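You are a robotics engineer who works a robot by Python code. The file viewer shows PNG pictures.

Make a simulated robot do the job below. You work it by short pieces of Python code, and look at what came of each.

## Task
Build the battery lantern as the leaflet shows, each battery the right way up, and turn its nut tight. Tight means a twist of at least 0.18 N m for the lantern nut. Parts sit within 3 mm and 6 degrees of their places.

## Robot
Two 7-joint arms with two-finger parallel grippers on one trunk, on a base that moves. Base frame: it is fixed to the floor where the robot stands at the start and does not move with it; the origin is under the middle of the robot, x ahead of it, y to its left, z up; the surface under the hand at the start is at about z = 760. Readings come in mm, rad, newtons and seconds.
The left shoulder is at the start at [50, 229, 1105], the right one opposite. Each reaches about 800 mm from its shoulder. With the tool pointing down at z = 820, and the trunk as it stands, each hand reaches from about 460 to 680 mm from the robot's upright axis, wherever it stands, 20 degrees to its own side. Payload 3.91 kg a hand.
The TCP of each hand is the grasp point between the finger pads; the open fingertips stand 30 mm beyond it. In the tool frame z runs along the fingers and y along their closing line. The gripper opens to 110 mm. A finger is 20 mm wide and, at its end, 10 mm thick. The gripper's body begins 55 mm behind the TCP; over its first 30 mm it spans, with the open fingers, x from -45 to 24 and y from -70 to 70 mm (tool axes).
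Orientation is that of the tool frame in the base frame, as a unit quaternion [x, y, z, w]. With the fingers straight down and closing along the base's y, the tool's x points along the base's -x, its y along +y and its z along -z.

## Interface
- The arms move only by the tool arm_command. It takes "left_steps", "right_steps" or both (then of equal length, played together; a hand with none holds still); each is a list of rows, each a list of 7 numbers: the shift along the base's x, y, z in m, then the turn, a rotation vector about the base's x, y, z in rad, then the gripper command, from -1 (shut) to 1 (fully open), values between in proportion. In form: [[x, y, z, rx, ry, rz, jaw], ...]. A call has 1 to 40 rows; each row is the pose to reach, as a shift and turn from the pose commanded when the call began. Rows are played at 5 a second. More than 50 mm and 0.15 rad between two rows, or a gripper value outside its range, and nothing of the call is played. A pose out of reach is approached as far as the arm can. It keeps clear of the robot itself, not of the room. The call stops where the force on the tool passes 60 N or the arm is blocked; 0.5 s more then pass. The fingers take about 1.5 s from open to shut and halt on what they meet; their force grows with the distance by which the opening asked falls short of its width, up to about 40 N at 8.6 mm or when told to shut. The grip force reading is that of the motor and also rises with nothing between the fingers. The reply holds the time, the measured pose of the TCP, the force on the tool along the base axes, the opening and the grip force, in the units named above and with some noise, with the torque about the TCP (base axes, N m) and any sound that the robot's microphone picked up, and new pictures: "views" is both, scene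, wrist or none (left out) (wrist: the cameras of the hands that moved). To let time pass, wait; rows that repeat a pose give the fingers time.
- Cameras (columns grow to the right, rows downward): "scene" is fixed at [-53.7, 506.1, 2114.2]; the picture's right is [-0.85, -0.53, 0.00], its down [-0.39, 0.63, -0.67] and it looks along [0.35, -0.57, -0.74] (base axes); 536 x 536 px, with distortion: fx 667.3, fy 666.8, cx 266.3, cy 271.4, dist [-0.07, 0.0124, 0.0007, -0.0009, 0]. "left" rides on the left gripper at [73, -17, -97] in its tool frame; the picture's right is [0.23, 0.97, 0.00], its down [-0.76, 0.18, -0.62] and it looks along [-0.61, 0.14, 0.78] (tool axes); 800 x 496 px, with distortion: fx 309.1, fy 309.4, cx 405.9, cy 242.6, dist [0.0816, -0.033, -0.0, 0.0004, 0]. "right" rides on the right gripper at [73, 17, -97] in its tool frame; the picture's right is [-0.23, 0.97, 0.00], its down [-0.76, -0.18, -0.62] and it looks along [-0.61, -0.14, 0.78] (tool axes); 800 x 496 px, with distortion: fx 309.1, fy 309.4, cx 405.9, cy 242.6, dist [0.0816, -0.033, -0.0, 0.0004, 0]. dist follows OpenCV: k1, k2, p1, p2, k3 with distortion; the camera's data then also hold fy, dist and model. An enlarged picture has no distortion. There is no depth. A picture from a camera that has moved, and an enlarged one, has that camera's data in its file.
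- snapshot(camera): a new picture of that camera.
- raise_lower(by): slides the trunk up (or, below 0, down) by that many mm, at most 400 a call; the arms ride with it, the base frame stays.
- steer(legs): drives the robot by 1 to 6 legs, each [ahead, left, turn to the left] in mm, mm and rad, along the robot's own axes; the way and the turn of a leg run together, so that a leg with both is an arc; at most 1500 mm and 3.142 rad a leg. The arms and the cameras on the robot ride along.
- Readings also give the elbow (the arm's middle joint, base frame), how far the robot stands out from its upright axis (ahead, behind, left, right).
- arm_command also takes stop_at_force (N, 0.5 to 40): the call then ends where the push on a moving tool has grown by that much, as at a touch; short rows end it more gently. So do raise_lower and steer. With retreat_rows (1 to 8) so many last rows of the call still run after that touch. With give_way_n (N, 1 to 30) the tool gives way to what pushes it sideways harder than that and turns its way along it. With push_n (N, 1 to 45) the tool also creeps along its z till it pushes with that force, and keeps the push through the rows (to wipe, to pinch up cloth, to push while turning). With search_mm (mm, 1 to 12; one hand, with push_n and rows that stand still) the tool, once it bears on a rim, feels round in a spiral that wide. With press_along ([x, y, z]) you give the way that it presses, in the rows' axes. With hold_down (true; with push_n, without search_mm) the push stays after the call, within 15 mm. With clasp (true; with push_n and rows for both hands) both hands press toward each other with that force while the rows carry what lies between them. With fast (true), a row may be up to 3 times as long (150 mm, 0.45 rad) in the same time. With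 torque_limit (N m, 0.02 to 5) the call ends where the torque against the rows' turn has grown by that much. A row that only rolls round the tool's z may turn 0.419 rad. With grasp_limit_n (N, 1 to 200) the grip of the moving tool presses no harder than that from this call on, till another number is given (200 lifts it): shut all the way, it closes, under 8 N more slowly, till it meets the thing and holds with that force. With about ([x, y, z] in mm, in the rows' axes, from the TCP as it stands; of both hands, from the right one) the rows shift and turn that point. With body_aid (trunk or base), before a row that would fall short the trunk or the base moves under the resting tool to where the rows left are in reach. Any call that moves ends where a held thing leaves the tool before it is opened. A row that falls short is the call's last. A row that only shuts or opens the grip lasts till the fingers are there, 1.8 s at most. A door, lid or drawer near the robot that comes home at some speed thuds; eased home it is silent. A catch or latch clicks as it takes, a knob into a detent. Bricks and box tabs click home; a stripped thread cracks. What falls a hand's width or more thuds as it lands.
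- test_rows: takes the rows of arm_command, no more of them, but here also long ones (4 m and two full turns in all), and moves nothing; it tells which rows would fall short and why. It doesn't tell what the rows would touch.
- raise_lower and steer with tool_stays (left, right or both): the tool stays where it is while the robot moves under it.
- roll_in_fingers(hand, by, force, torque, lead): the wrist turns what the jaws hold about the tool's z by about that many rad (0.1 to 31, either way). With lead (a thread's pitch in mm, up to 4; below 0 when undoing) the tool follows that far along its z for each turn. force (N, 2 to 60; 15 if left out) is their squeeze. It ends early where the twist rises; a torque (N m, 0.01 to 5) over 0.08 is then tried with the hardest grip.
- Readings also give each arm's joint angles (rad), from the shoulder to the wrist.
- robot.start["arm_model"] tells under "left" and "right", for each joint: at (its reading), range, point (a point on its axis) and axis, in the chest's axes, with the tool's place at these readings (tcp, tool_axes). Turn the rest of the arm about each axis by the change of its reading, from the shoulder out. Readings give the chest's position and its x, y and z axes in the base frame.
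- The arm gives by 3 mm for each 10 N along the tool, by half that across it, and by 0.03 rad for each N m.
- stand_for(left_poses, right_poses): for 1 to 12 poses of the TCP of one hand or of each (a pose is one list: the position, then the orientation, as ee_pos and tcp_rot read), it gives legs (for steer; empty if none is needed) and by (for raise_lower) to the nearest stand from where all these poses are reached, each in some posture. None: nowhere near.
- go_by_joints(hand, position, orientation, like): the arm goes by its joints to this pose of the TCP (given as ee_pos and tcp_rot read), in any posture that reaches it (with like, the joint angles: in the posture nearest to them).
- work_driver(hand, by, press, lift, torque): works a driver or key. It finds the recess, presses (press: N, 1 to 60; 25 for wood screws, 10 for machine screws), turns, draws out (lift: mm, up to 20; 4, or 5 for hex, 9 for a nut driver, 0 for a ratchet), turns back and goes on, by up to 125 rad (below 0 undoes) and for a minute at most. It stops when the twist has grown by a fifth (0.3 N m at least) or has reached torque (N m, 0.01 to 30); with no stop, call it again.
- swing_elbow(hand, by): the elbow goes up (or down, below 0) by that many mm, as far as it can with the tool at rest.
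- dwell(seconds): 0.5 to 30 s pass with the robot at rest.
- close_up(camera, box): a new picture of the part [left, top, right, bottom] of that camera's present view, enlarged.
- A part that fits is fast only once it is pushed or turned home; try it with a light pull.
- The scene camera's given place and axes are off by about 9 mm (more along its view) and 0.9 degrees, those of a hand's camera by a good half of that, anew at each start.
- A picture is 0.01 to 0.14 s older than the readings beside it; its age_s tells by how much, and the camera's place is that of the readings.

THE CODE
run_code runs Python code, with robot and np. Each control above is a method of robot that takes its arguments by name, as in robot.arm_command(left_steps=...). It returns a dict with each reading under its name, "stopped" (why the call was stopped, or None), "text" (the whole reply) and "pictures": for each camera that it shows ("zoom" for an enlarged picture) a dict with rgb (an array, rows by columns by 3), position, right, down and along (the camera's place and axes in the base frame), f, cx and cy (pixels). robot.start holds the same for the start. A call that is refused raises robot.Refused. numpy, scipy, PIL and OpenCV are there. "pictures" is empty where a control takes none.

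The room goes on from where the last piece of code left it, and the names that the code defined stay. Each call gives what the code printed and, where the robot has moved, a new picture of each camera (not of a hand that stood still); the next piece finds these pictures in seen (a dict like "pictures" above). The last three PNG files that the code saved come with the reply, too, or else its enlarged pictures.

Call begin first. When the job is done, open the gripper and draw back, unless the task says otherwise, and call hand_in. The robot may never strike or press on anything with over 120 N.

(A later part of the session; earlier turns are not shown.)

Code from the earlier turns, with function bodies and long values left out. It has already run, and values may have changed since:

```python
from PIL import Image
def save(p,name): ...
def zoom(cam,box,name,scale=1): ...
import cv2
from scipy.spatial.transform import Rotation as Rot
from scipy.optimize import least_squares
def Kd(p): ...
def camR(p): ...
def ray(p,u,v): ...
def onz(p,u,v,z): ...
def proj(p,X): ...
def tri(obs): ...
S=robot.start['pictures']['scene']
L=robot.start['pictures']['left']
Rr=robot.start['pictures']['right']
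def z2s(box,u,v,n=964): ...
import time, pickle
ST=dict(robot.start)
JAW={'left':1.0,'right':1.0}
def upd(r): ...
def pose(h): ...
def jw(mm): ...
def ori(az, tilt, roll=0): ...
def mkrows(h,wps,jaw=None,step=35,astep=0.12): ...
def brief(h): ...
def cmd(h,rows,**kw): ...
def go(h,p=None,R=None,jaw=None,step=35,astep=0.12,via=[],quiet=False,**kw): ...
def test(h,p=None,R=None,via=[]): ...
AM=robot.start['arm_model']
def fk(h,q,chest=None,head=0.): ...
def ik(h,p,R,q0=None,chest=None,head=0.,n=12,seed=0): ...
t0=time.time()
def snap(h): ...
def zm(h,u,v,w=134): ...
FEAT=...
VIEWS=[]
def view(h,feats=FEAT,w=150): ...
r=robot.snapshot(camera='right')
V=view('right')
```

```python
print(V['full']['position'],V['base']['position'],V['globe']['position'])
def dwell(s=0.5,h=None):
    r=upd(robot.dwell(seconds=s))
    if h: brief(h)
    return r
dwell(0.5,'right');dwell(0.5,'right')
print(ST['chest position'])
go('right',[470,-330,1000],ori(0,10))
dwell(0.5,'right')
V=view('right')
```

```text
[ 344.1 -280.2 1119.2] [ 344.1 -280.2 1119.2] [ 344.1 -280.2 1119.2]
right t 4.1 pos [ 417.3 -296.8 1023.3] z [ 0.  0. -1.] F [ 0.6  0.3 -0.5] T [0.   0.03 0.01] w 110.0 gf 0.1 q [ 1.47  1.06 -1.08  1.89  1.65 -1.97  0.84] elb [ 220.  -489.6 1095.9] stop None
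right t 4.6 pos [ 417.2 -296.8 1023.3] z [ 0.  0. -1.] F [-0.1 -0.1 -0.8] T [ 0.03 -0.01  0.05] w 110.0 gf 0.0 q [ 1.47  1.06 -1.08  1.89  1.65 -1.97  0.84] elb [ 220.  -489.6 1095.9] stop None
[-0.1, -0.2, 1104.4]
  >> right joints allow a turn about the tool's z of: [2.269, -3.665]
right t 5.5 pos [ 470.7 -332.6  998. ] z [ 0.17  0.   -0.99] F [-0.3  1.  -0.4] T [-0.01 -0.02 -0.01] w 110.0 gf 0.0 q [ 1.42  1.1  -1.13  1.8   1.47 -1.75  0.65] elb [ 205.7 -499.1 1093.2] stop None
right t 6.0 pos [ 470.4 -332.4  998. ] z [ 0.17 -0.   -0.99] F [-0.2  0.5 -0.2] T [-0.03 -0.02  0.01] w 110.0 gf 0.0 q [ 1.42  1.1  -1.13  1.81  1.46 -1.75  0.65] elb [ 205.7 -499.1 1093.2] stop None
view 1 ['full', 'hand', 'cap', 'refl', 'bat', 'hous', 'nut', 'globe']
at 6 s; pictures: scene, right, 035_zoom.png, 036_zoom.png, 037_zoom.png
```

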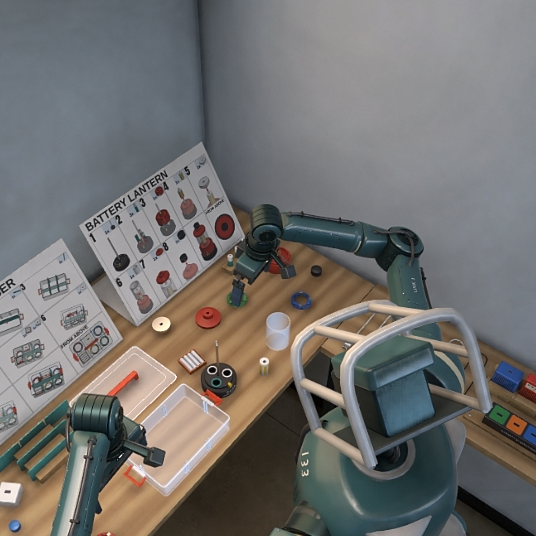

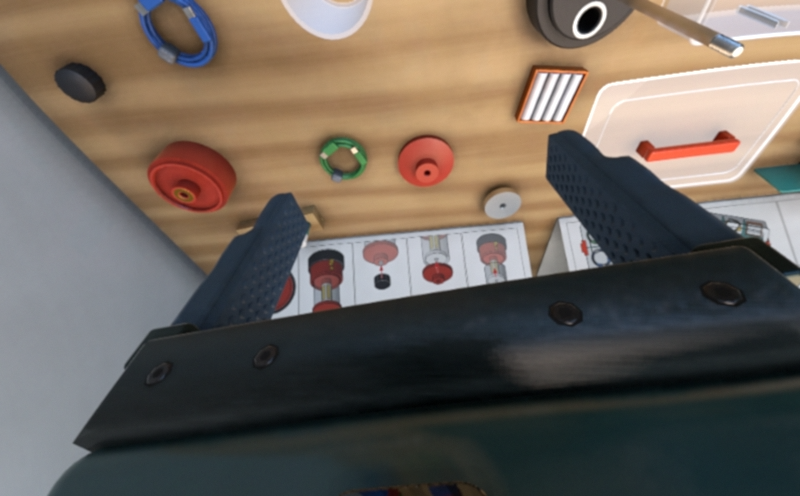

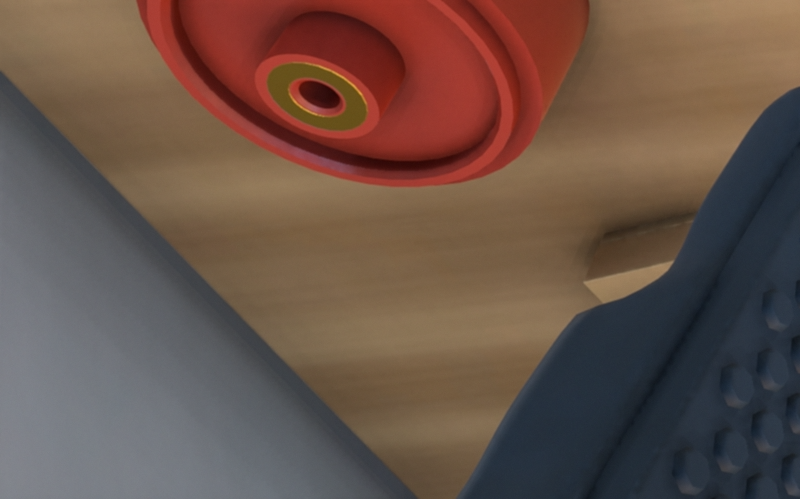

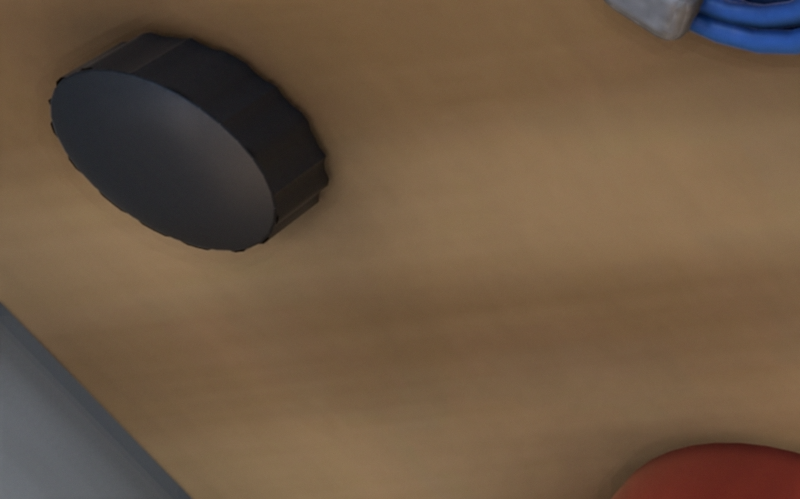

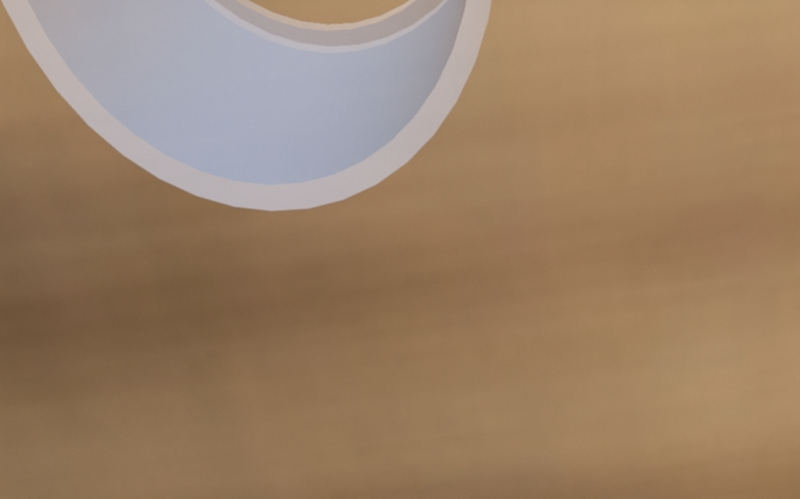

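```python
def mosaic(ps,name,cols=2,s=1.0):
    ims=[Image.fromarray(p['rgb'] if isinstance(p,dict) else p) for p in ps]
    w=int(max(i.width for i in ims)*s);h=int(max(i.height for i in ims)*s)
    rows=(len(ims)+cols-1)//cols
    M=Image.new('RGB',(w*cols,h*rows))
    for k,i in enumerate(ims): M.paste(i.resize((int(i.width*s),int(i.height*s)),Image.LANCZOS),((k%cols)*w,(k//cols)*h))
    M.save(name)
FEAT['hous']=[575,-570,812]
for p,R in [([420,-300,1005],ori(45,0)),([480,-290,1005],ori(90,0)),([520,-250,1005],ori(130,0)),([440,-230,1010],ori(40,0)),([420,-200,1010],ori(-30,0)),([490,-300,1005],ori(-70,0))]:
    go('right',p,R); dwell(0.5); view('right')
mosaic([V['full'] for V in VIEWS[2:]],'a.png')
```

```text
>> right joints allow a turn about the tool's z of: [2.967, -2.967]
right t 7.8 pos [ 421.  -299.2 1004.2] z [-0.  0. -1.] F [0.6 0.1 0.5] T [-0.02  0.02  0.  ] w 110.0 gf 0.0 q [ 1.44  1.07 -1.13  1.9   1.62 -1.9   0.03] elb [ 212.7 -490.1 1095.8] stop None
view 2 ['full', 'hand', 'base', 'led', 'cap', 'refl', 'bat', 'hous', 'globe']
  >> right joints allow a turn about the tool's z of: [3.84, -2.094]
right t 10.0 pos [ 482.3 -292.1 1007. ] z [-0.    0.01 -1.  ] F [0.6 0.6 0.5] T [ 0.01 -0.03  0.02] w 110.0 gf 0.1 q [ 1.54  0.93 -1.26  1.64  1.58 -1.85 -0.85] elb [ 249.8 -467.1 1110.1] stop None
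view 3 ['full', 'hand', 'base', 'led', 'cap', 'refl']
  >> right joints allow a turn about the tool's z of: [4.538, -1.396]
right t 12.0 pos [ 519.5 -249.3 1003.6] z [-0.  0. -1.] F [-0.3 -0.4  0.2] T [-0.02  0.01 -0.04] w 110.0 gf 0.1 q [ 1.54  0.75 -1.27  1.49  1.52 -1.85 -1.54] elb [ 290.1 -425.5 1112.1] stop None
view 4 ['full', 'hand', 'base', 'led', 'refl', 'globe']
  >> right joints allow a turn about the tool's z of: [2.618, -3.142]
right t 15.7 pos [ 440.5 -227.4 1010.2] z [-0.   -0.01 -1.  ] F [ 0.8  0.2 -0.6] T [ 0.    0.   -0.01] w 110.0 gf 0.0 q [ 1.6   0.89 -1.33  1.85  1.66 -1.82  0.28] elb [ 262.  -454.2 1128.9] stop None
view 5 ['full', 'hand', 'base', 'led', 'cap', 'refl', 'bat']
  >> right joints allow a turn about the tool's z of: [1.396, -4.538]
right t 18.8 pos [ 418.8 -201.3 1008.7] z [-0.  0. -1.] F [ 0.3  0.  -0.3] T [ 0.   -0.03  0.  ] w 110.0 gf 0.0 q [ 1.6   0.86 -1.34  1.93  1.68 -1.8   1.61] elb [ 269.3 -449.6 1128.5] stop None
view 6 ['full', 'hand', 'base', 'led', 'cap', 'refl', 'nut', 'globe']
  >> right joints allow a turn about the tool's z of: [1.047, -4.887]
right t 21.0 pos [ 490.6 -301.5 1005.7] z [ 0. -0. -1.] F [ 0.3 -0.6 -0.9] T [ 0.   -0.02  0.02] w 110.0 gf 0.1 q [ 1.6   0.94 -1.38  1.6   1.59 -1.79  1.9 ] elb [ 249.2 -467.5 1129.9] stop None
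view 7 ['full', 'hand', 'led', 'cap', 'refl', 'bat', 'nut', 'globe']
at 21 s; pictures: scene, right, a.png
```

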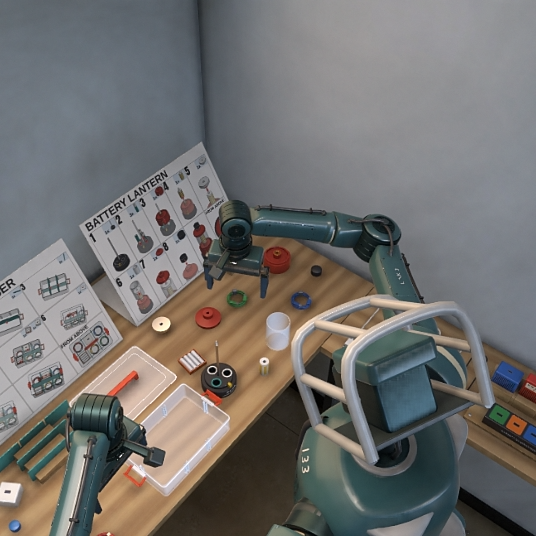

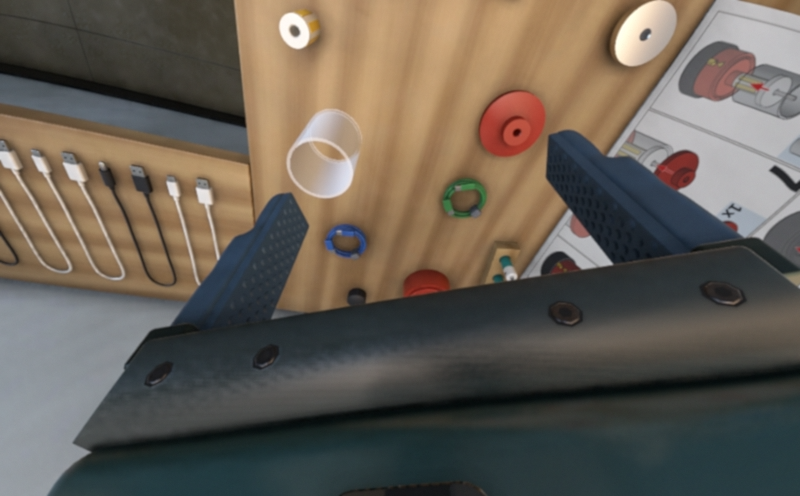

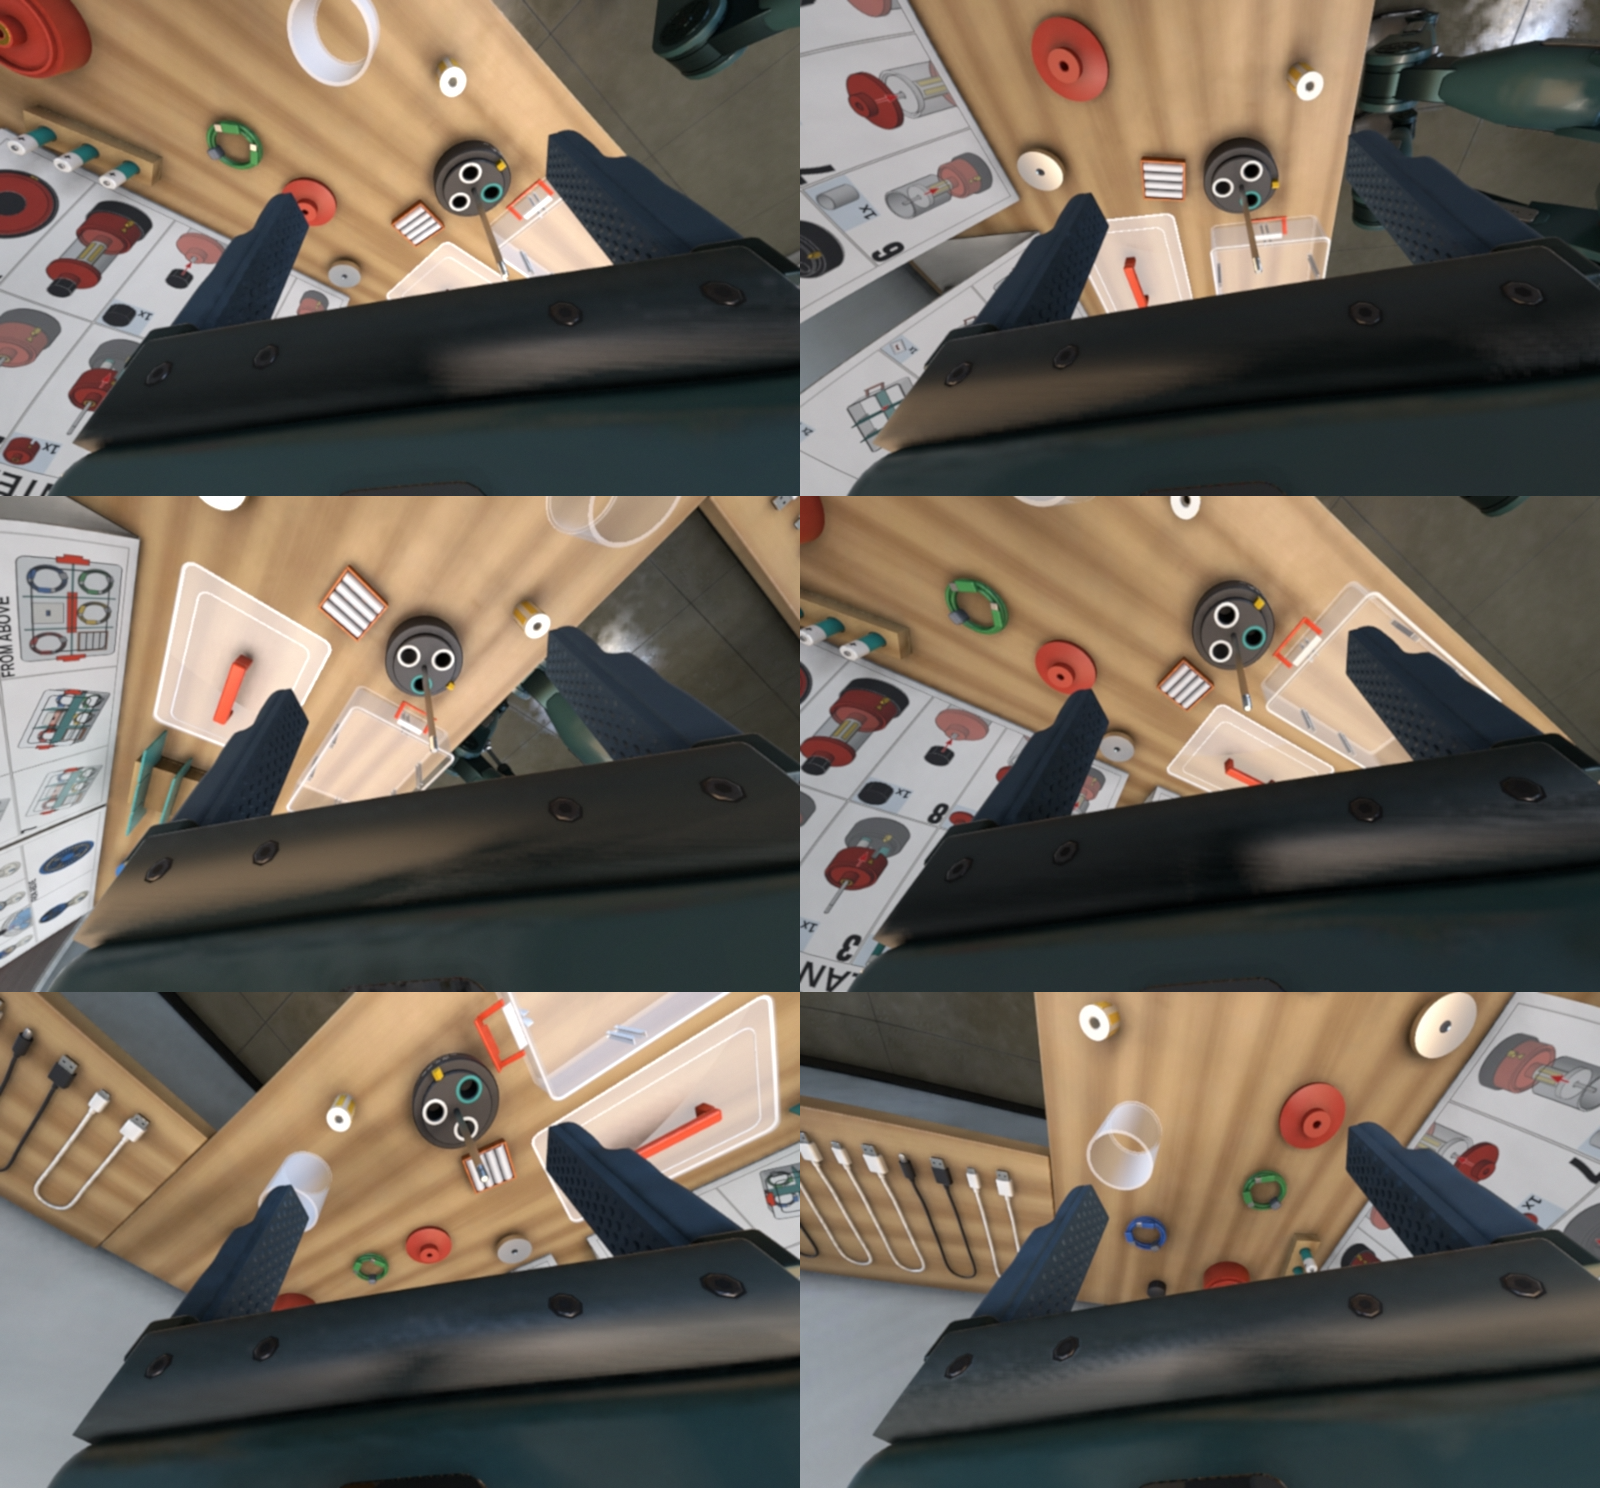

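```python
CAL={'right':np.zeros(6),'left':np.zeros(6),'scene':np.zeros(6)}
def cc(p,d=None):
    d=CAL[p['hand']] if d is None else d
    R=camR(p);q=dict(p);q['position']=np.array(p['position'])+R@d[:3]
    R2=R@Rot.from_rotvec(d[3:]).as_matrix();q['right'],q['down'],q['along']=R2.T;return q
Rr=dict(Rr);Rr['hand']='right';L=dict(L);L['hand']='left';S=dict(S);S['hand']='scene'
obs={0:dict(teal=(553,97),w1=(515,100),w2=(528,131),led=(433,50),cap=(414,235),refl=(483,263)),
1:dict(w2=(591,19),cap=(427,173),refl=(502,204),hous=(183,194),rod=(734,49)),
2:dict(teal=(491,192),w1=(471,172),w2=(459,201),led=(452,81),refl=(344,274)),
3:dict(w1=(444,168),w2=(422,187),teal=(452,199),led=(509,85),cap=(264,66),refl=(240,172),rod=(458,268)),
4:dict(w2=(408,159),w1=(443,163),teal=(421,188),led=(537,129)),
5:dict(w1=(426,118),w2=(420,155),teal=(453,142),cap=(260,181),refl=(317,252),rod=(447,210)),
6:dict(w1=(435,119),teal=(469,95),led=(338,127),cap=(429,259),refl=(514,259),rod=(484,187)),
7:dict(led=(295,31),cap=(517,132),refl=(645,34))}
OB=[(VIEWS[i]['full'],n,uv) for i in obs for n,uv in obs[i].items()]+[(Rr,n,uv) for n,uv in dict(teal=(684,138),w1=(646,140),led=(584,100),cap=(511,258),hous=(325,275),rod=(779,223)).items()]
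names=sorted(set(o[1] for o in OB))
X0=np.array([tri([(p,*uv) for p,m,uv in OB if m==n])[0] for n in names])
def res(x):
    X=x[6:].reshape(-1,3)
    return np.r_[np.concatenate([proj(cc(p,x[:6]),X[names.index(n)])[0]-uv for p,n,uv in OB]),x[:3]/4*0.5,x[3:6]/0.008*0.5]
o=least_squares(res,np.r_[np.zeros(6),X0.ravel()],x_scale='jac')
print(o.x[:3],np.degrees(o.x[3:6]),np.std(o.fun))
CAL['right']=o.x[:6].copy()
P={n:x for n,x in zip(names,o.x[6:].reshape(-1,3))}
for n in P: print(n,P[n])
```

```text
[-4.51 -0.15  9.71] [-0.66 -0.06  0.48] 1.1085974680900965
cap [ 601.8  -333.58  781.46]
hous [ 553.16 -591.98  800.33]
led [ 398.1  -272.94  800.75]
refl [ 682.07 -248.28  775.59]
rod [ 469.8  -188.2   924.54]
teal [ 463.23 -169.15  793.66]
w1 [ 458.15 -203.49  790.67]
w2 [ 490.49 -191.5   793.26]
at 21 s; pictures: none, as the robot has not moved
```

```python
from scipy.ndimage import map_coordinates,gaussian_filter1d,gaussian_filter
def samp(p,X):
    sh=X.shape[:-1];uv=proj(p,X.reshape(-1,3));im=p['rgb'].astype(np.float32)
    out=np.stack([map_coordinates(im[...,c],[uv[:,1],uv[:,0]],order=1,cval=np.nan) for c in range(3)],-1)
    return out.reshape(*sh,3)
def ortho(p,c,half=40,n=400,grid=None):
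    # plan view: up = +x, left = +y
    t=np.linspace(half,-half,n);xx,yy=np.meshgrid(t,t,indexing='ij')
    X=np.stack([c[0]+xx,c[1]+yy,np.full_like(xx,c[2])],-1)
    im=np.nan_to_num(samp(p,X)).astype(np.uint8).copy()
    cv2.line(im,(n//2,n//2-6),(n//2,n//2+6),(0,255,0),1);cv2.line(im,(n//2-6,n//2),(n//2+6,n//2),(0,255,0),1)
    for r in (grid or []): cv2.circle(im,(int((n-1)*8),int((n-1)*8)),int(r*(n-1)/2/half*16),(0,255,0),1,cv2.LINE_AA,4)
    return im
cb=(P['teal']+P['w1']+P['w2'])/3;print(cb)
mosaic([ortho(cc(V['base']),cb,45,400) for V in VIEWS if 'base' in V],'a.png',3)
mosaic([ortho(cc(V[n]),P[n],h,200) for n,h in(('led',20),('cap',20),('refl',35)) for V in VIEWS if n in V],'b.png',8)
```

```text
[ 470.63 -188.05  792.53]
at 21 s; pictures: a.png, b.png
```

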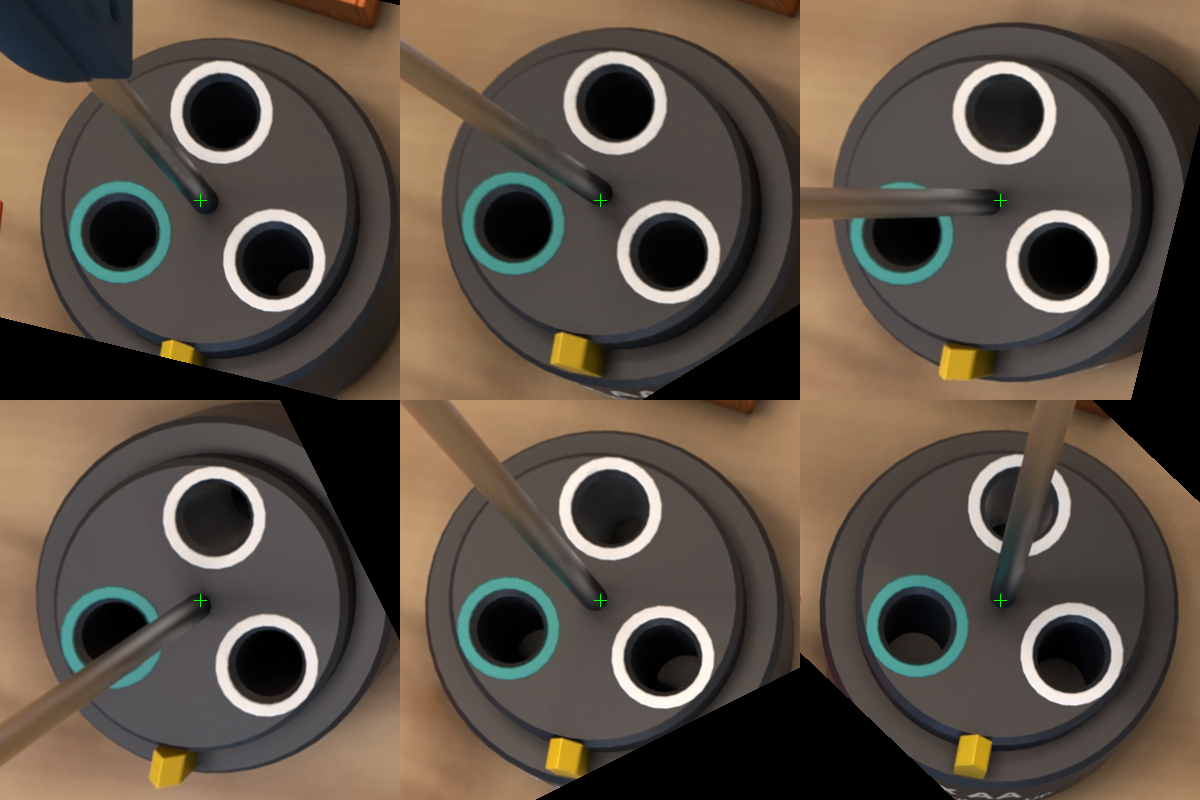

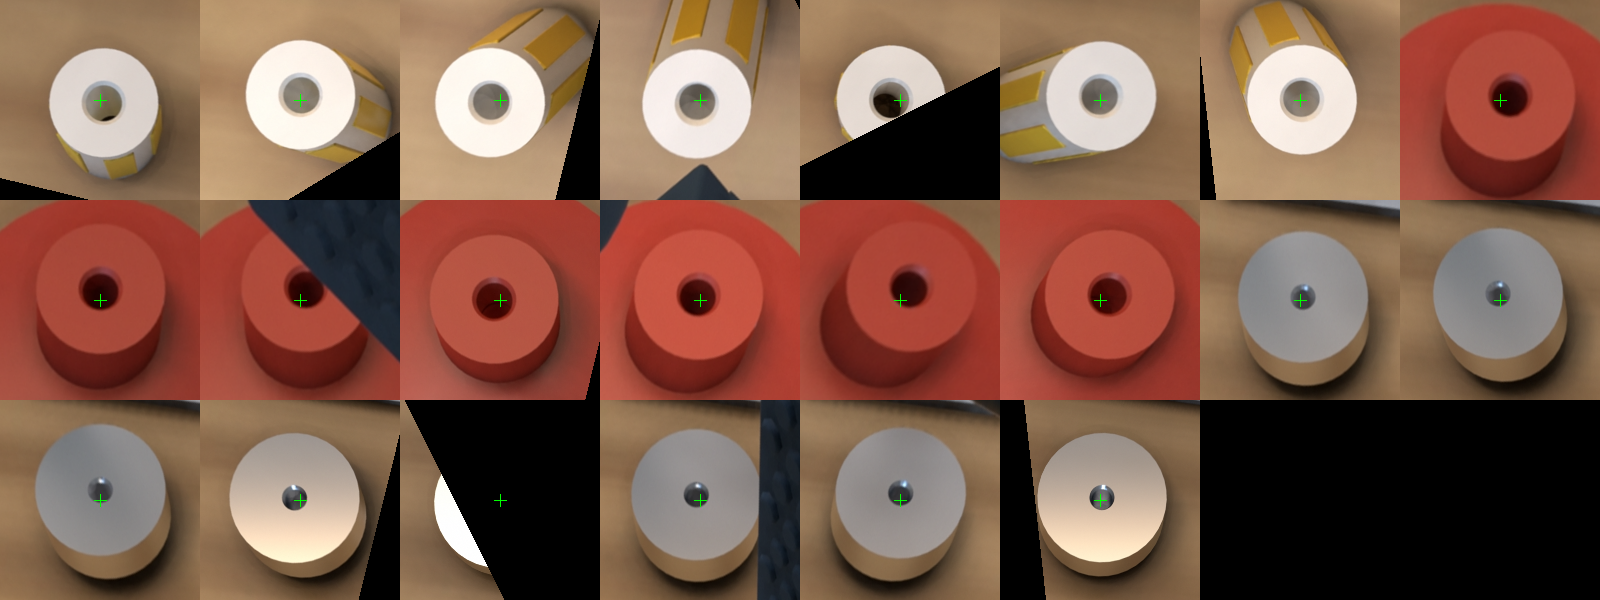

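```python
def circ(p,c,r,sr=4,dr=0.0,pol=0,na=90,tol=0.25,ang=None):
    # fit a horizontal circle near c (radius r); returns centre, radius, inlier share. pol +1: brighter inside
    th=np.linspace(0,2*np.pi,na,endpoint=False) if ang is None else np.radians(np.linspace(ang[0],ang[1],na))
    U=np.stack([np.cos(th),np.sin(th),0*th],-1)
    half=r+dr+sr+2;n=int(half*2/0.1)+1;t=np.linspace(-half,half,n);xx,yy=np.meshgrid(t,t,indexing='ij')
    im=samp(p,np.stack([c[0]+xx,c[1]+yy,np.full_like(xx,c[2])],-1));im=np.sqrt(np.maximum(im,0)+10)
    bad=np.isnan(im[...,0]);im=np.nan_to_num(im,nan=0);im=gaussian_filter(im,(1.2,1.2,0))
    bad=cv2.dilate(bad.astype(np.uint8),np.ones((13,13)))>0
    gx,gy=np.gradient(im,axis=(0,1));gx[bad]=0;gy[bad]=0;st=t[1]-t[0]
    def G(x,y,ux,uy):
        i=(x+half)/st;j=(y+half)/st
        g=np.stack([map_coordinates(gx[...,k],[i,j],order=1)*ux+map_coordinates(gy[...,k],[i,j],order=1)*uy for k in range(3)],-1)
        return np.linalg.norm(g,axis=-1) if pol==0 else np.maximum(-pol*g.sum(-1),0)
    d=np.arange(-sr,sr+.01,0.2);best=(-1,)
    DX,DY=np.meshgrid(d,d,indexing='ij')
    for rr in np.arange(r-dr,r+dr+.01,0.2):
        s=np.sqrt(G(DX[...,None]+rr*U[:,0],DY[...,None]+rr*U[:,1],U[:,0],U[:,1])).mean(-1)
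        k=np.unravel_index(s.argmax(),s.shape)
        if s[k]>best[0]: best=(s[k],DX[k],DY[k],rr)
    x=np.array(best[1:])
    for it in range(2):
        rs=x[2]+np.linspace(-.6,.6,49)
        g=G(x[0]+rs[None]*U[:,:1],x[1]+rs[None]*U[:,1:2],U[:,:1],U[:,1:2]);g=gaussian_filter1d(g,2,axis=1)
        k=g.argmax(1);m=g.max(1);ok=(k>0)&(k<48)&(m>0.2*np.percentile(m,75))
        E=x[:2]+rs[k][:,None]*U[:,:2];E=E[ok]
        if len(E)<8: return np.array(c,float),r,0
        o=least_squares(lambda y:np.linalg.norm(E-y[:2],axis=1)-y[2],x,loss='cauchy',f_scale=0.08);x=o.x
    return np.array([c[0]+x[0],c[1]+x[1],c[2]]),x[2],(np.abs(o.fun)<tol).sum()/na
RAD={'w1':(11.5,1,'base'),'w2':(11.5,1,'base'),'teal':(11.5,1,'base'),'led':(11,1,'led'),'cap':(12.9,0,'cap'),'refl':(22.7,0,'refl')}
def collect(views,sr=4):
    out=[]
    for i in views:
        V=VIEWS[i]
        for n,(r,pol,key) in RAD.items():
            if key in V:
                p=cc(V[key]);c,rr,q=circ(p,P[n],r,sr=sr,dr=0.4,pol=pol)
                print(i,n,c,round(rr,2),round(q,2))
                if q>0.7: out.append((V[key],n,proj(p,c)[0],i,rr/np.dot(c-p['position'],[0,0,-1])))
    return out
for n in('w1','w2','teal'):P[n][2]=792.5
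OB2=collect(range(8))
```

```text
0 w1 [ 457.   -204.81  792.5 ] 11.56 1.0
0 w2 [ 490.44 -192.91  792.5 ] 11.59 1.0
0 teal [ 463.35 -170.01  792.5 ] 11.41 1.0
0 led [ 397.54 -273.71  800.75] 10.96 1.0
0 cap [ 602.67 -335.68  781.46] 13.05 1.0
0 refl [ 683.08 -249.35  775.59] 22.96 1.0
1 cap [ 604.01 -333.72  781.46] 13.02 1.0
1 refl [ 684.31 -247.6   775.59] 22.91 1.0
2 w1 [ 458.87 -203.52  792.5 ] 11.64 1.0
2 w2 [ 492.5  -191.48  792.5 ] 11.68 1.0
2 teal [ 465.33 -168.45  792.5 ] 11.51 1.0
2 led [ 399.13 -273.05  800.75] 10.98 1.0
2 cap [ 604.46 -334.86  781.46] 13.08 0.6
2 refl [ 685.57 -248.41  775.59] 23.04 1.0
3 w1 [ 456.73 -201.1   792.5 ] 11.66 1.0
3 w2 [ 490.25 -189.07  792.5 ] 11.68 1.0
3 teal [ 463.08 -165.88  792.5 ] 11.54 0.77
3 led [ 397.58 -270.95  800.75] 11.0 1.0
3 cap [ 601.93 -332.4   781.46] 12.93 1.0
3 refl [ 682.74 -246.36  775.59] 22.86 1.0
4 w1 [ 455.86 -203.13  792.5 ] 11.58 1.0
4 w2 [ 489.17 -191.26  792.5 ] 11.57 1.0
4 teal [ 462.09 -168.19  792.5 ] 11.44 0.77
4 led [ 397.31 -272.3   800.75] 10.95 1.0
4 refl [ 680.89 -247.83  775.59] 22.66 0.29
5 w1 [ 457.71 -202.25  792.5 ] 11.59 1.0
5 w2 [ 491.25 -190.38  792.5 ] 11.62 1.0
5 teal [ 464.18 -167.32  792.5 ] 11.45 0.97
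5 led [ 398.1  -271.16  800.75] 10.97 0.59
5 cap [ 602.84 -333.31  781.46] 13.01 1.0
5 refl [ 683.92 -247.04  775.59] 22.99 0.9
6 w1 [ 458.42 -204.29  792.5 ] 11.61 1.0
6 w2 [ 491.87 -192.44  792.5 ] 11.61 0.81
6 teal [ 464.75 -169.36  792.5 ] 11.45 1.0
6 led [ 398.88 -273.21  800.75] 11.02 0.99
6 cap [ 604.5  -335.9   781.46] 13.1 0.99
6 refl [ 684.53 -248.55  775.59] 22.98 1.0
7 led [ 398.14 -273.35  800.75] 11.0 1.0
7 cap [ 602.87 -335.55  781.46] 13.0 1.0
7 refl [ 682.9  -249.01  775.59] 22.73 1.0
at 21 s; pictures: none, as the robot has not moved
```

```python
def ba(OBS,hands=('right',),verbose=True,prior=True):
    names=sorted(set(o[1] for o in OBS));nh=len(hands)
    def res(x,raw=False):
        X=x[6*nh:].reshape(-1,3);out=[]
        for ob in OBS:
            p,n,uv=ob[:3];k=hands.index(p['hand']) if p['hand'] in hands else None
            q=cc(p,None if k is None else x[6*k:6*k+6]);Xn=X[names.index(n)]
            o,w=ray(q,*uv);e=o+w*np.dot(Xn-o,w)-Xn;out.append(e)
        if raw: return np.array(out)
        pr=np.concatenate([np.r_[x[6*k:6*k+3]/4,x[6*k+3:6*k+6]/0.008] for k in range(nh)])*0.3
        return np.r_[np.ravel(out),pr]
    x0=np.r_[np.concatenate([CAL[h] for h in hands]),np.ravel([P[n] for n in names])]
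    o=least_squares(res,x0,x_scale='jac');E=res(o.x,True)
    cov=np.linalg.inv(o.jac.T@o.jac)*np.mean(E**2)*1.5;sd=np.sqrt(np.diag(cov))
    for k,h in enumerate(hands):
        CAL[h]=o.x[6*k:6*k+6].copy();print(h,CAL[h][:3],np.degrees(CAL[h][3:]),'sd',sd[6*k:6*k+3],np.degrees(sd[6*k+3:6*k+6]))
    for n,x in zip(names,o.x[6*nh:].reshape(-1,3)): P[n]=x.copy();print(n,x)
    print('rms',np.sqrt(np.mean(E**2)*3))
    if verbose:
        for i in sorted(set(ob[3] for ob in OBS)):
            e=E[[k for k,ob in enumerate(OBS) if ob[3]==i]];print('view',i,len(e),e.mean(0),e.std(0))
ba(OB2)
```

```text
right [-6.29  1.52  7.91] [-0.36  0.25  0.43] sd [1.03 2.55 2.69] [0.2  0.18 0.12]
cap [ 602.27 -333.83  782.81]
led [ 397.35 -273.18  801.26]
refl [ 683.93 -247.15  775.3 ]
teal [ 462.86 -168.79  794.32]
w1 [ 456.64 -203.73  794.1 ]
w2 [ 490.04 -191.76  794.27]
rms 0.9074937647339568
view 0 6 [-0.99 -0.66 -0.52] [0.21 0.2  0.15]
view 1 2 [-0.14  0.67 -0.04] [0.1  0.14 0.01]
view 2 5 [ 0.89 -0.72  0.07] [0.1  0.23 0.14]
view 3 6 [-0.2   0.74  0.28] [0.14 0.2  0.26]
view 4 4 [-0.07 -0.57 -0.19] [0.07 0.1  0.07]
view 5 5 [-0.14  0.43 -0.01] [0.1  0.2  0.17]
view 6 6 [0.59 0.18 0.27] [0.08 0.12 0.21]
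view 7 3 [0.13 0.28 0.12] [0.33 0.26 0.08]
at 21 s; pictures: none, as the robot has not moved
```

```python
go('right',[490,-340,1000],ori(40,0),astep=0.14)
go('right',[510,-360,990],ori(-25,15,180),via=[([495,-345,1000],ori(110,0))],astep=0.14)
go('right',[560,-420,930],ori(-25,55,180));dwell(0.5)
FEAT.update(hous=[553,-592,805],bat=[655,-530,812],nut=[455,-600,778],cap=list(P['cap']),refl=list(P['refl']),led=list(P['led']),base=[470,-188,794])
V=view('right');save(V['full'],'a.png')
for u,v in [(0,70),(100,170),(205,273)]: print(onz(cc(VIEWS[1]['full']),u,v,758))
```

```text
>> right joints allow a turn about the tool's z of: [3.142, -2.793]
right t 24.8 pos [ 488.5 -338.5 1001.6] z [ 0. -0. -1.] F [0.  0.4 0.1] T [-0.01  0.    0.03] w 110.0 gf 0.1 q [ 1.56  1.   -1.35  1.58  1.57 -1.79 -0.12] elb [ 231.6 -480.9 1128. ] stop None
  >> right joints allow a turn about the tool's z of: [5.061, -0.873]
right t 28.3 pos [ 512.3 -361.   989.5] z [ 0.23 -0.11 -0.97] F [ 0.9 -0.1  0.2] T [-0.02 -0.01  0.05] w 110.0 gf 0.1 q [ 1.51  1.07 -1.34  1.69  1.33 -1.62 -2.12] elb [ 216.  -492.4 1118.7] stop None
  >> right joints allow a turn about the tool's z of: [6.283, -1.396]
right t 30.0 pos [ 557.4 -419.   930. ] z [ 0.74 -0.35 -0.58] F [ 0.3 -0.2 -0.3] T [-0.02 -0.01  0.01] w 110.0 gf 0.2 q [ 1.24  1.23 -1.45  1.86  0.45 -1.08 -1.74] elb [ 167.8 -513.8 1089.8] stop None
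view 8 ['full', 'hand', 'cap', 'refl', 'bat', 'hous', 'nut']
[ 419.02 -684.6   758.  ]
[ 527.41 -693.28  758.  ]
[ 724.58 -716.85  758.  ]
at 30 s; pictures: scene, right, a.png
```

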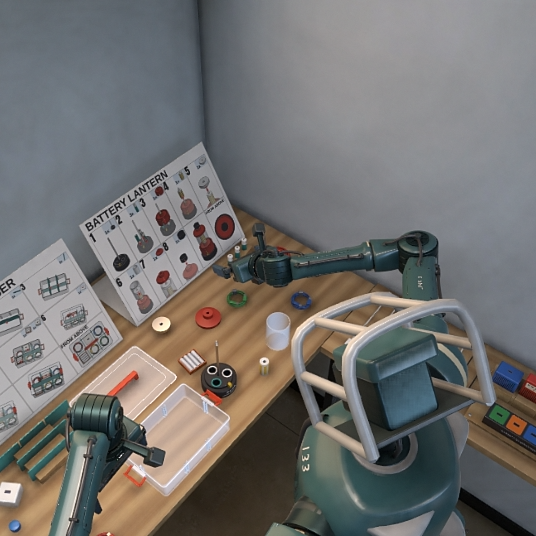

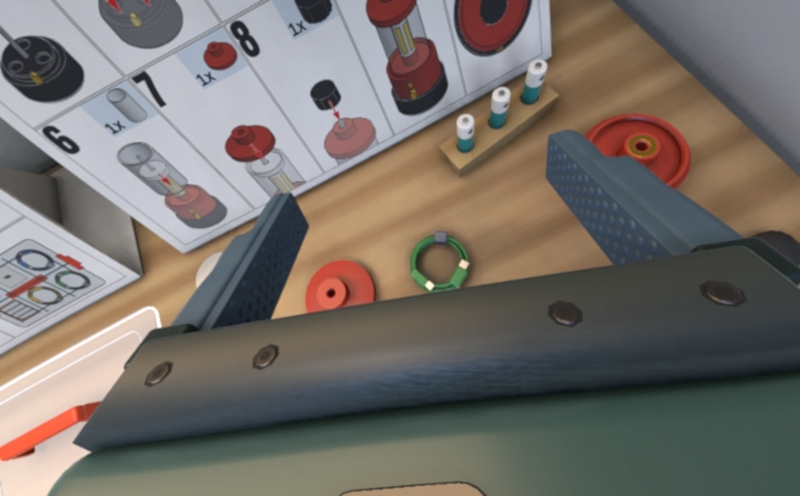

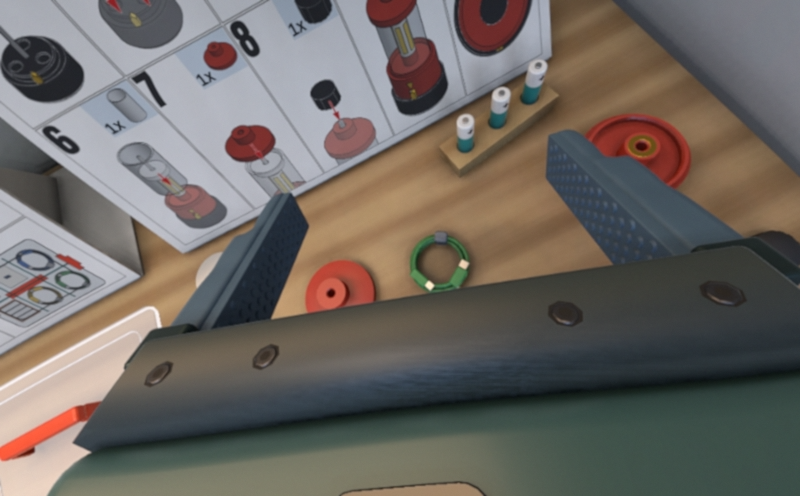

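```python
for p,R in [([600,-490,900],ori(-25,45,180)),([610,-570,900],ori(-35,25,180)),([540,-340,920],ori(15,50,180)),([410,-270,960],ori(45,55,180)),([490,-270,975],ori(100,45,180))]:
    go('right',p,R); dwell(0.5); view('right',w=170)
mosaic([V['full'] for V in VIEWS[9:]],'a.png')
```

```text
>> right joints allow a turn about the tool's z of: [6.283, -1.047]
right t 31.5 pos [ 601.5 -490.4  900.3] z [ 0.64 -0.3  -0.71] F [0.9 0.1 0. ] T [-0.01  0.02 -0.01] w 110.0 gf 0.0 q [ 1.28  1.14 -1.45  1.44  0.81 -0.89 -2.12] elb [ 188.6 -505.  1082.8] stop None
view 9 ['full', 'hand', 'bat', 'hous']
  >> right joints allow a turn about the tool's z of: [5.585, -0.349]
right t 33.2 pos [ 609.7 -568.1  899.7] z [ 0.35 -0.23 -0.91] F [-0.5 -0.7 -0.4] T [0.04 0.02 0.01] w 110.0 gf 0.1 q [ 1.38  0.92 -1.38  0.79  1.26 -1.13 -2.62] elb [ 250.1 -463.8 1091.1] stop None
view 10 ['full', 'hand', 'bat', 'hous']
  >> right joints allow a turn about the tool's z of: [6.283, -0.524]
right t 35.8 pos [ 539.5 -342.   919.8] z [ 0.75  0.19 -0.64] F [ 0.  -1.4  0. ] T [-0.04 -0.02  0.01] w 110.0 gf 0.0 q [ 1.15  1.31 -1.38  1.89  0.94 -0.6  -2.54] elb [ 141.5 -523.6 1095.1] stop None
view 11 ['full', 'hand', 'cap', 'refl', 'bat']
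  >> right hand out of reach, approached as far as the arm can: row 4 (row 4: joint 7 at its end (1 is at the shoulder); short by 29.0 mm and 0.105 rad) | right joints allow a turn about the tool's z of: [5.934, 0.0]
right t 37.6 pos [ 462.8 -295.4  945.8] z [ 0.67  0.44 -0.6 ] F [ 0.2 -0.7  0. ] T [-0.01  0.01 -0.02] w 110.0 gf 0.0 q [ 1.15  1.51 -1.4   2.13  1.33 -0.46 -3.03] elb [  88.5 -536.6 1118.2] stop None
view 12 ['full', 'hand', 'base', 'cap', 'refl']
  >> right hand out of reach, approached as far as the arm can: row 1 (row 1: joint 7 at its end (1 is at the shoulder); short by 5.0 mm and 0.122 rad) | right joints allow a turn about the tool's z of: [5.934, 0.0]
right t 38.4 pos [ 463.2 -295.3  945.7] z [ 0.67  0.44 -0.6 ] F [-0.1  0.6  0. ] T [0.02 0.02 0.01] w 110.0 gf 0.2 q [ 1.15  1.51 -1.4   2.13  1.33 -0.46 -3.03] elb [  88.5 -536.6 1118.2] stop None
view 13 ['full', 'hand', 'base', 'cap', 'refl']
at 39 s; pictures: scene, right, a.png
```

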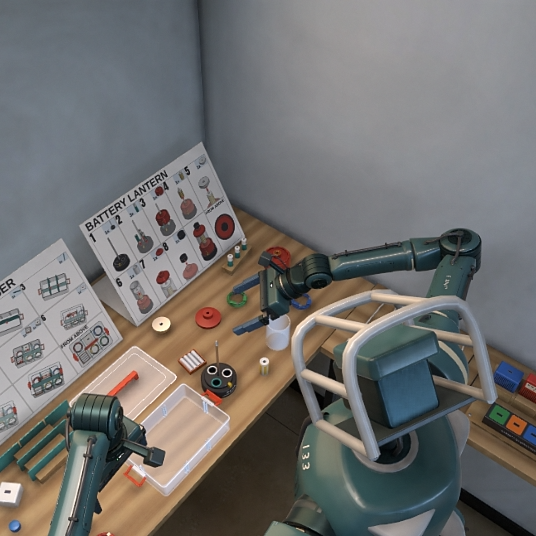

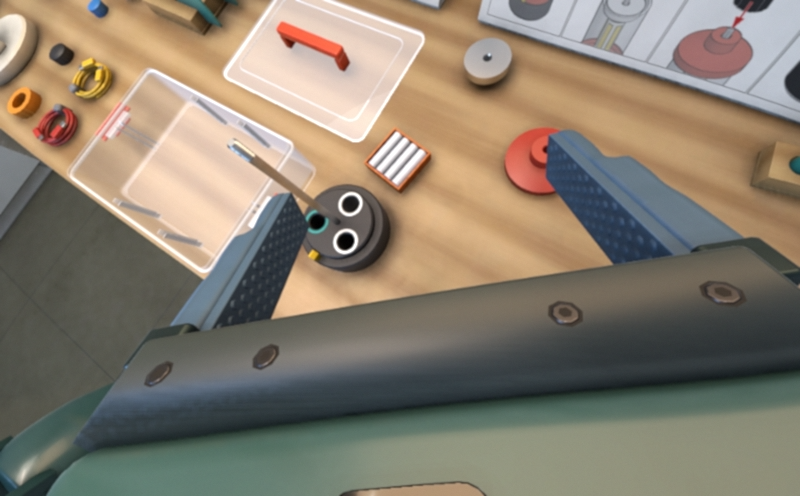

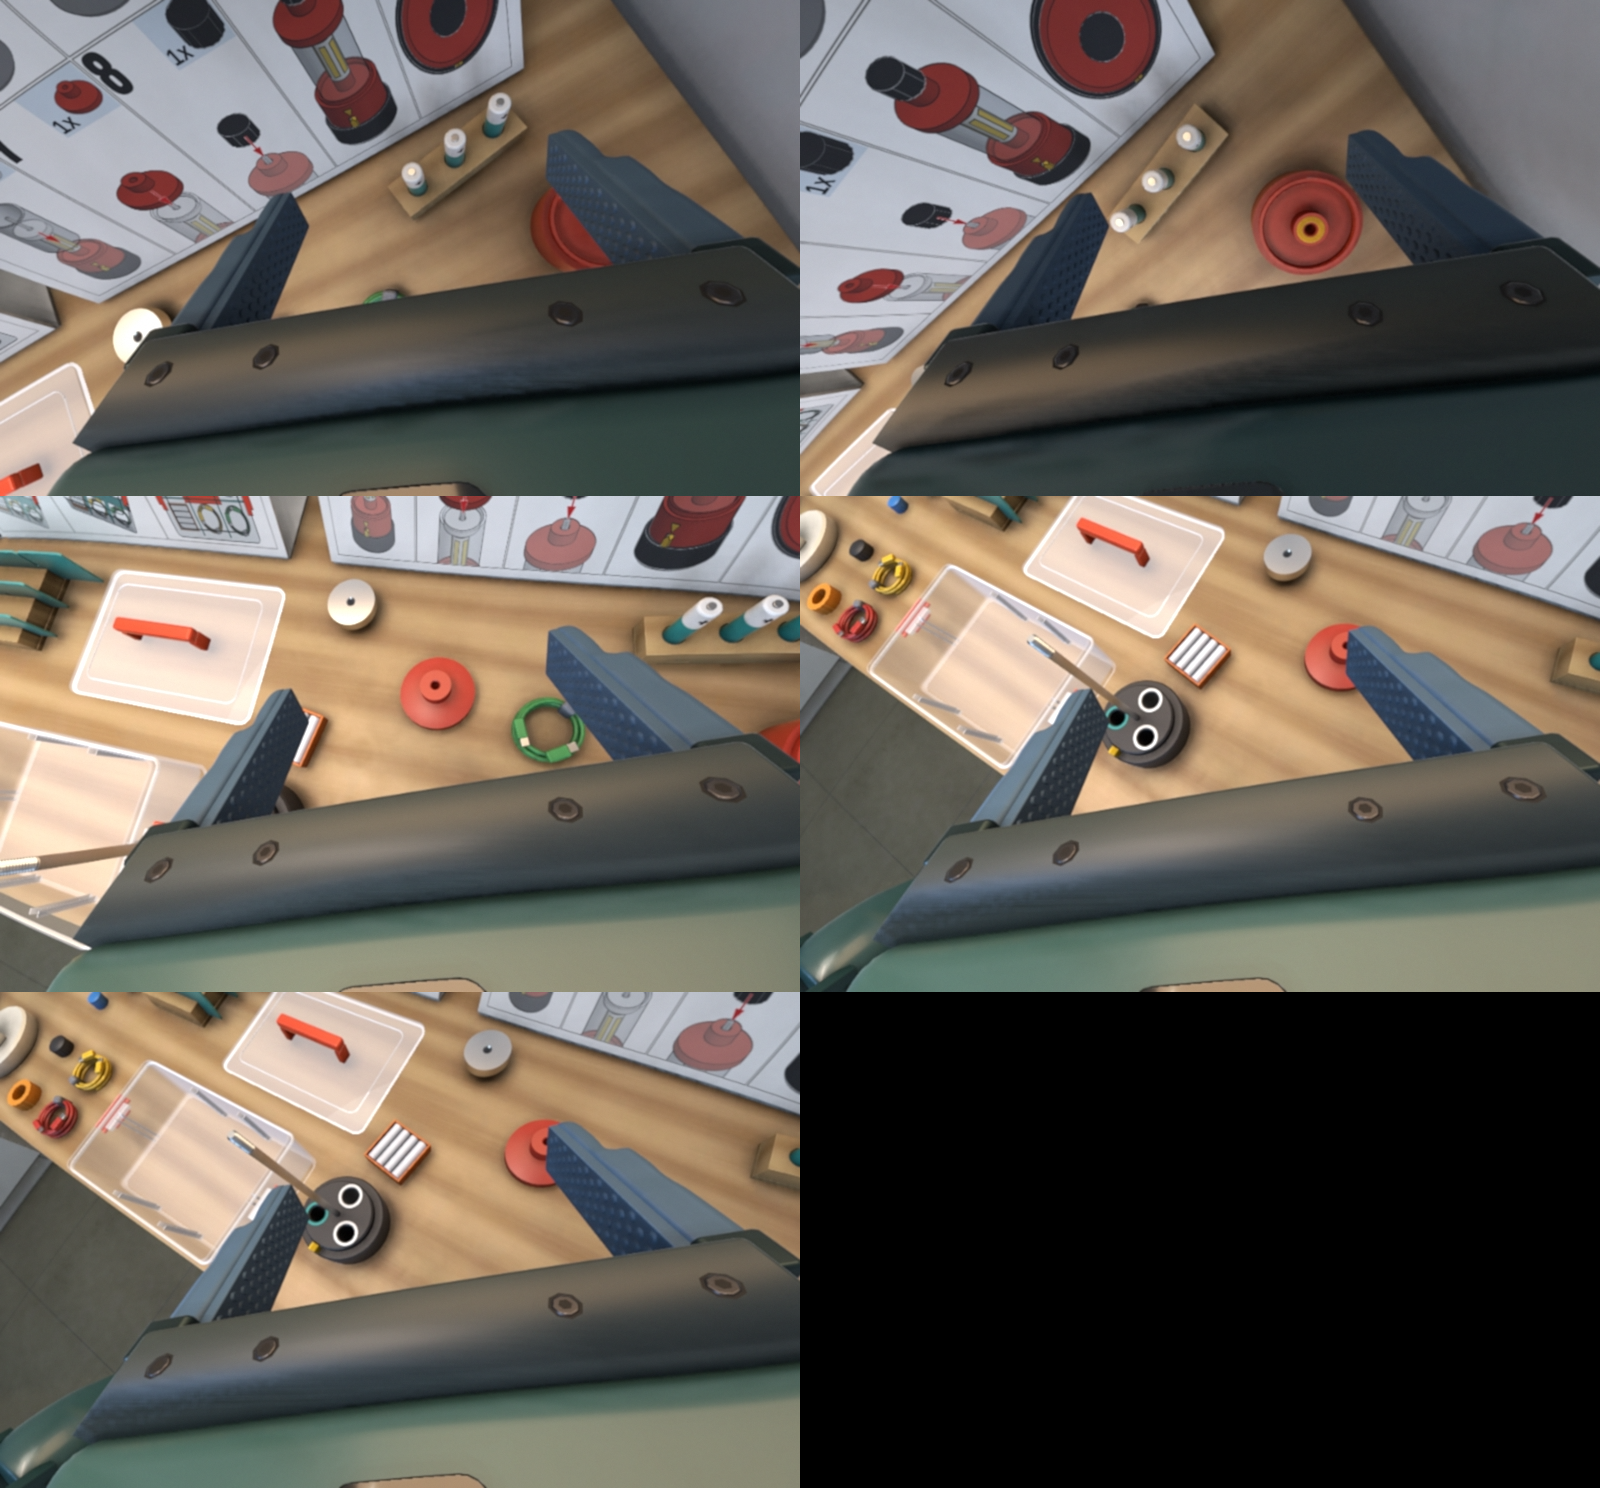

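```python
OB2+=collect([8,11,12],sr=5)
ba(OB2)
F=lambda i:cc(VIEWS[i]['full'])
for n,o in dict(b1=[(8,466,119),(9,412,173),(10,319,222),(11,710,108)],b2=[(8,502,93),(9,455,137),(10,352,180),(11,776,106)],b3=[(8,540,66),(9,500,101),(10,386,136)],hous=[(8,641,146),(10,510,230),(1,183,194)],rod=[(1,734,49),(3,458,268),(5,447,210),(6,484,187),(12,231,144)]).items():
    X,e=tri([(F(i),u,v) for i,u,v in o]);P[n]=X;print(n,X,e)
mosaic([VIEWS[6]['full'],VIEWS[0]['full'],VIEWS[10]['hous'],VIEWS[9]['bat']],'a.png')
```

```text
8 cap [ 605.93 -333.36  782.81] 13.1 0.93
8 refl [ 687.55 -245.93  775.3 ] 23.31 0.39
11 cap [ 606.31 -332.49  782.81] 13.01 1.0
11 refl [ 687.42 -245.56  775.3 ] 22.93 1.0
12 w1 [ 459.37 -200.02  794.1 ] 11.67 1.0
12 w2 [ 492.9  -188.13  794.27] 11.66 1.0
12 teal [ 465.63 -165.    794.32] 11.52 0.66
12 cap [ 605.41 -331.4   782.81] 12.98 0.56
12 refl [ 686.26 -244.63  775.3 ] 22.86 1.0
right [-6.3   5.02  5.56] [-0.16  0.31  0.33] sd [0.85 0.83 0.57] [0.14 0.14 0.08]
cap [ 602.28 -333.39  786.51]
led [ 397.51 -273.26  805.59]
refl [ 683.94 -246.61  778.3 ]
teal [ 462.73 -168.83  798.3 ]
w1 [ 456.56 -203.69  798.33]
w2 [ 489.85 -191.7   798.42]
rms 0.8828317431891934
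view 0 6 [-1.05 -0.65 -0.55] [0.21 0.2  0.16]
view 1 2 [-0.45  0.52 -0.29] [0.01 0.23 0.04]
view 2 5 [ 0.8  -0.71  0.03] [0.07 0.19 0.15]
view 3 6 [-0.2   0.69  0.27] [0.14 0.15 0.18]
view 4 4 [-0.05 -0.69 -0.24] [0.1  0.15 0.08]
view 5 5 [-0.04  0.52  0.06] [0.07 0.2  0.15]
view 6 6 [0.72 0.22 0.3 ] [0.04 0.09 0.23]
view 7 3 [ 0.26 -0.04  0.25] [0.42 0.28 0.15]
view 8 1 [-0.19  0.45  0.08] [0. 0. 0.]
view 11 2 [ 0.17 -0.12  0.03] [0.22 0.03 0.1 ]
view 12 3 [-0.14  0.33  0.02] [0.2  0.09 0.24]
b1 [ 651.21 -507.03  813.7 ] [1.58, 0.46, 1.32, 0.62]
b2 [ 653.21 -543.59  812.18] [1.85, 0.54, 1.07, 0.35]
b3 [ 653.78 -579.24  813.07] [2.86, 1.1, 1.85]
hous [ 553.67 -591.    804.15] [0.61, 1.63, 1.25]
rod [ 469.36 -188.36  929.86] [1.36, 1.09, 0.22, 1.47, 0.81]
at 39 s; pictures: a.png
```

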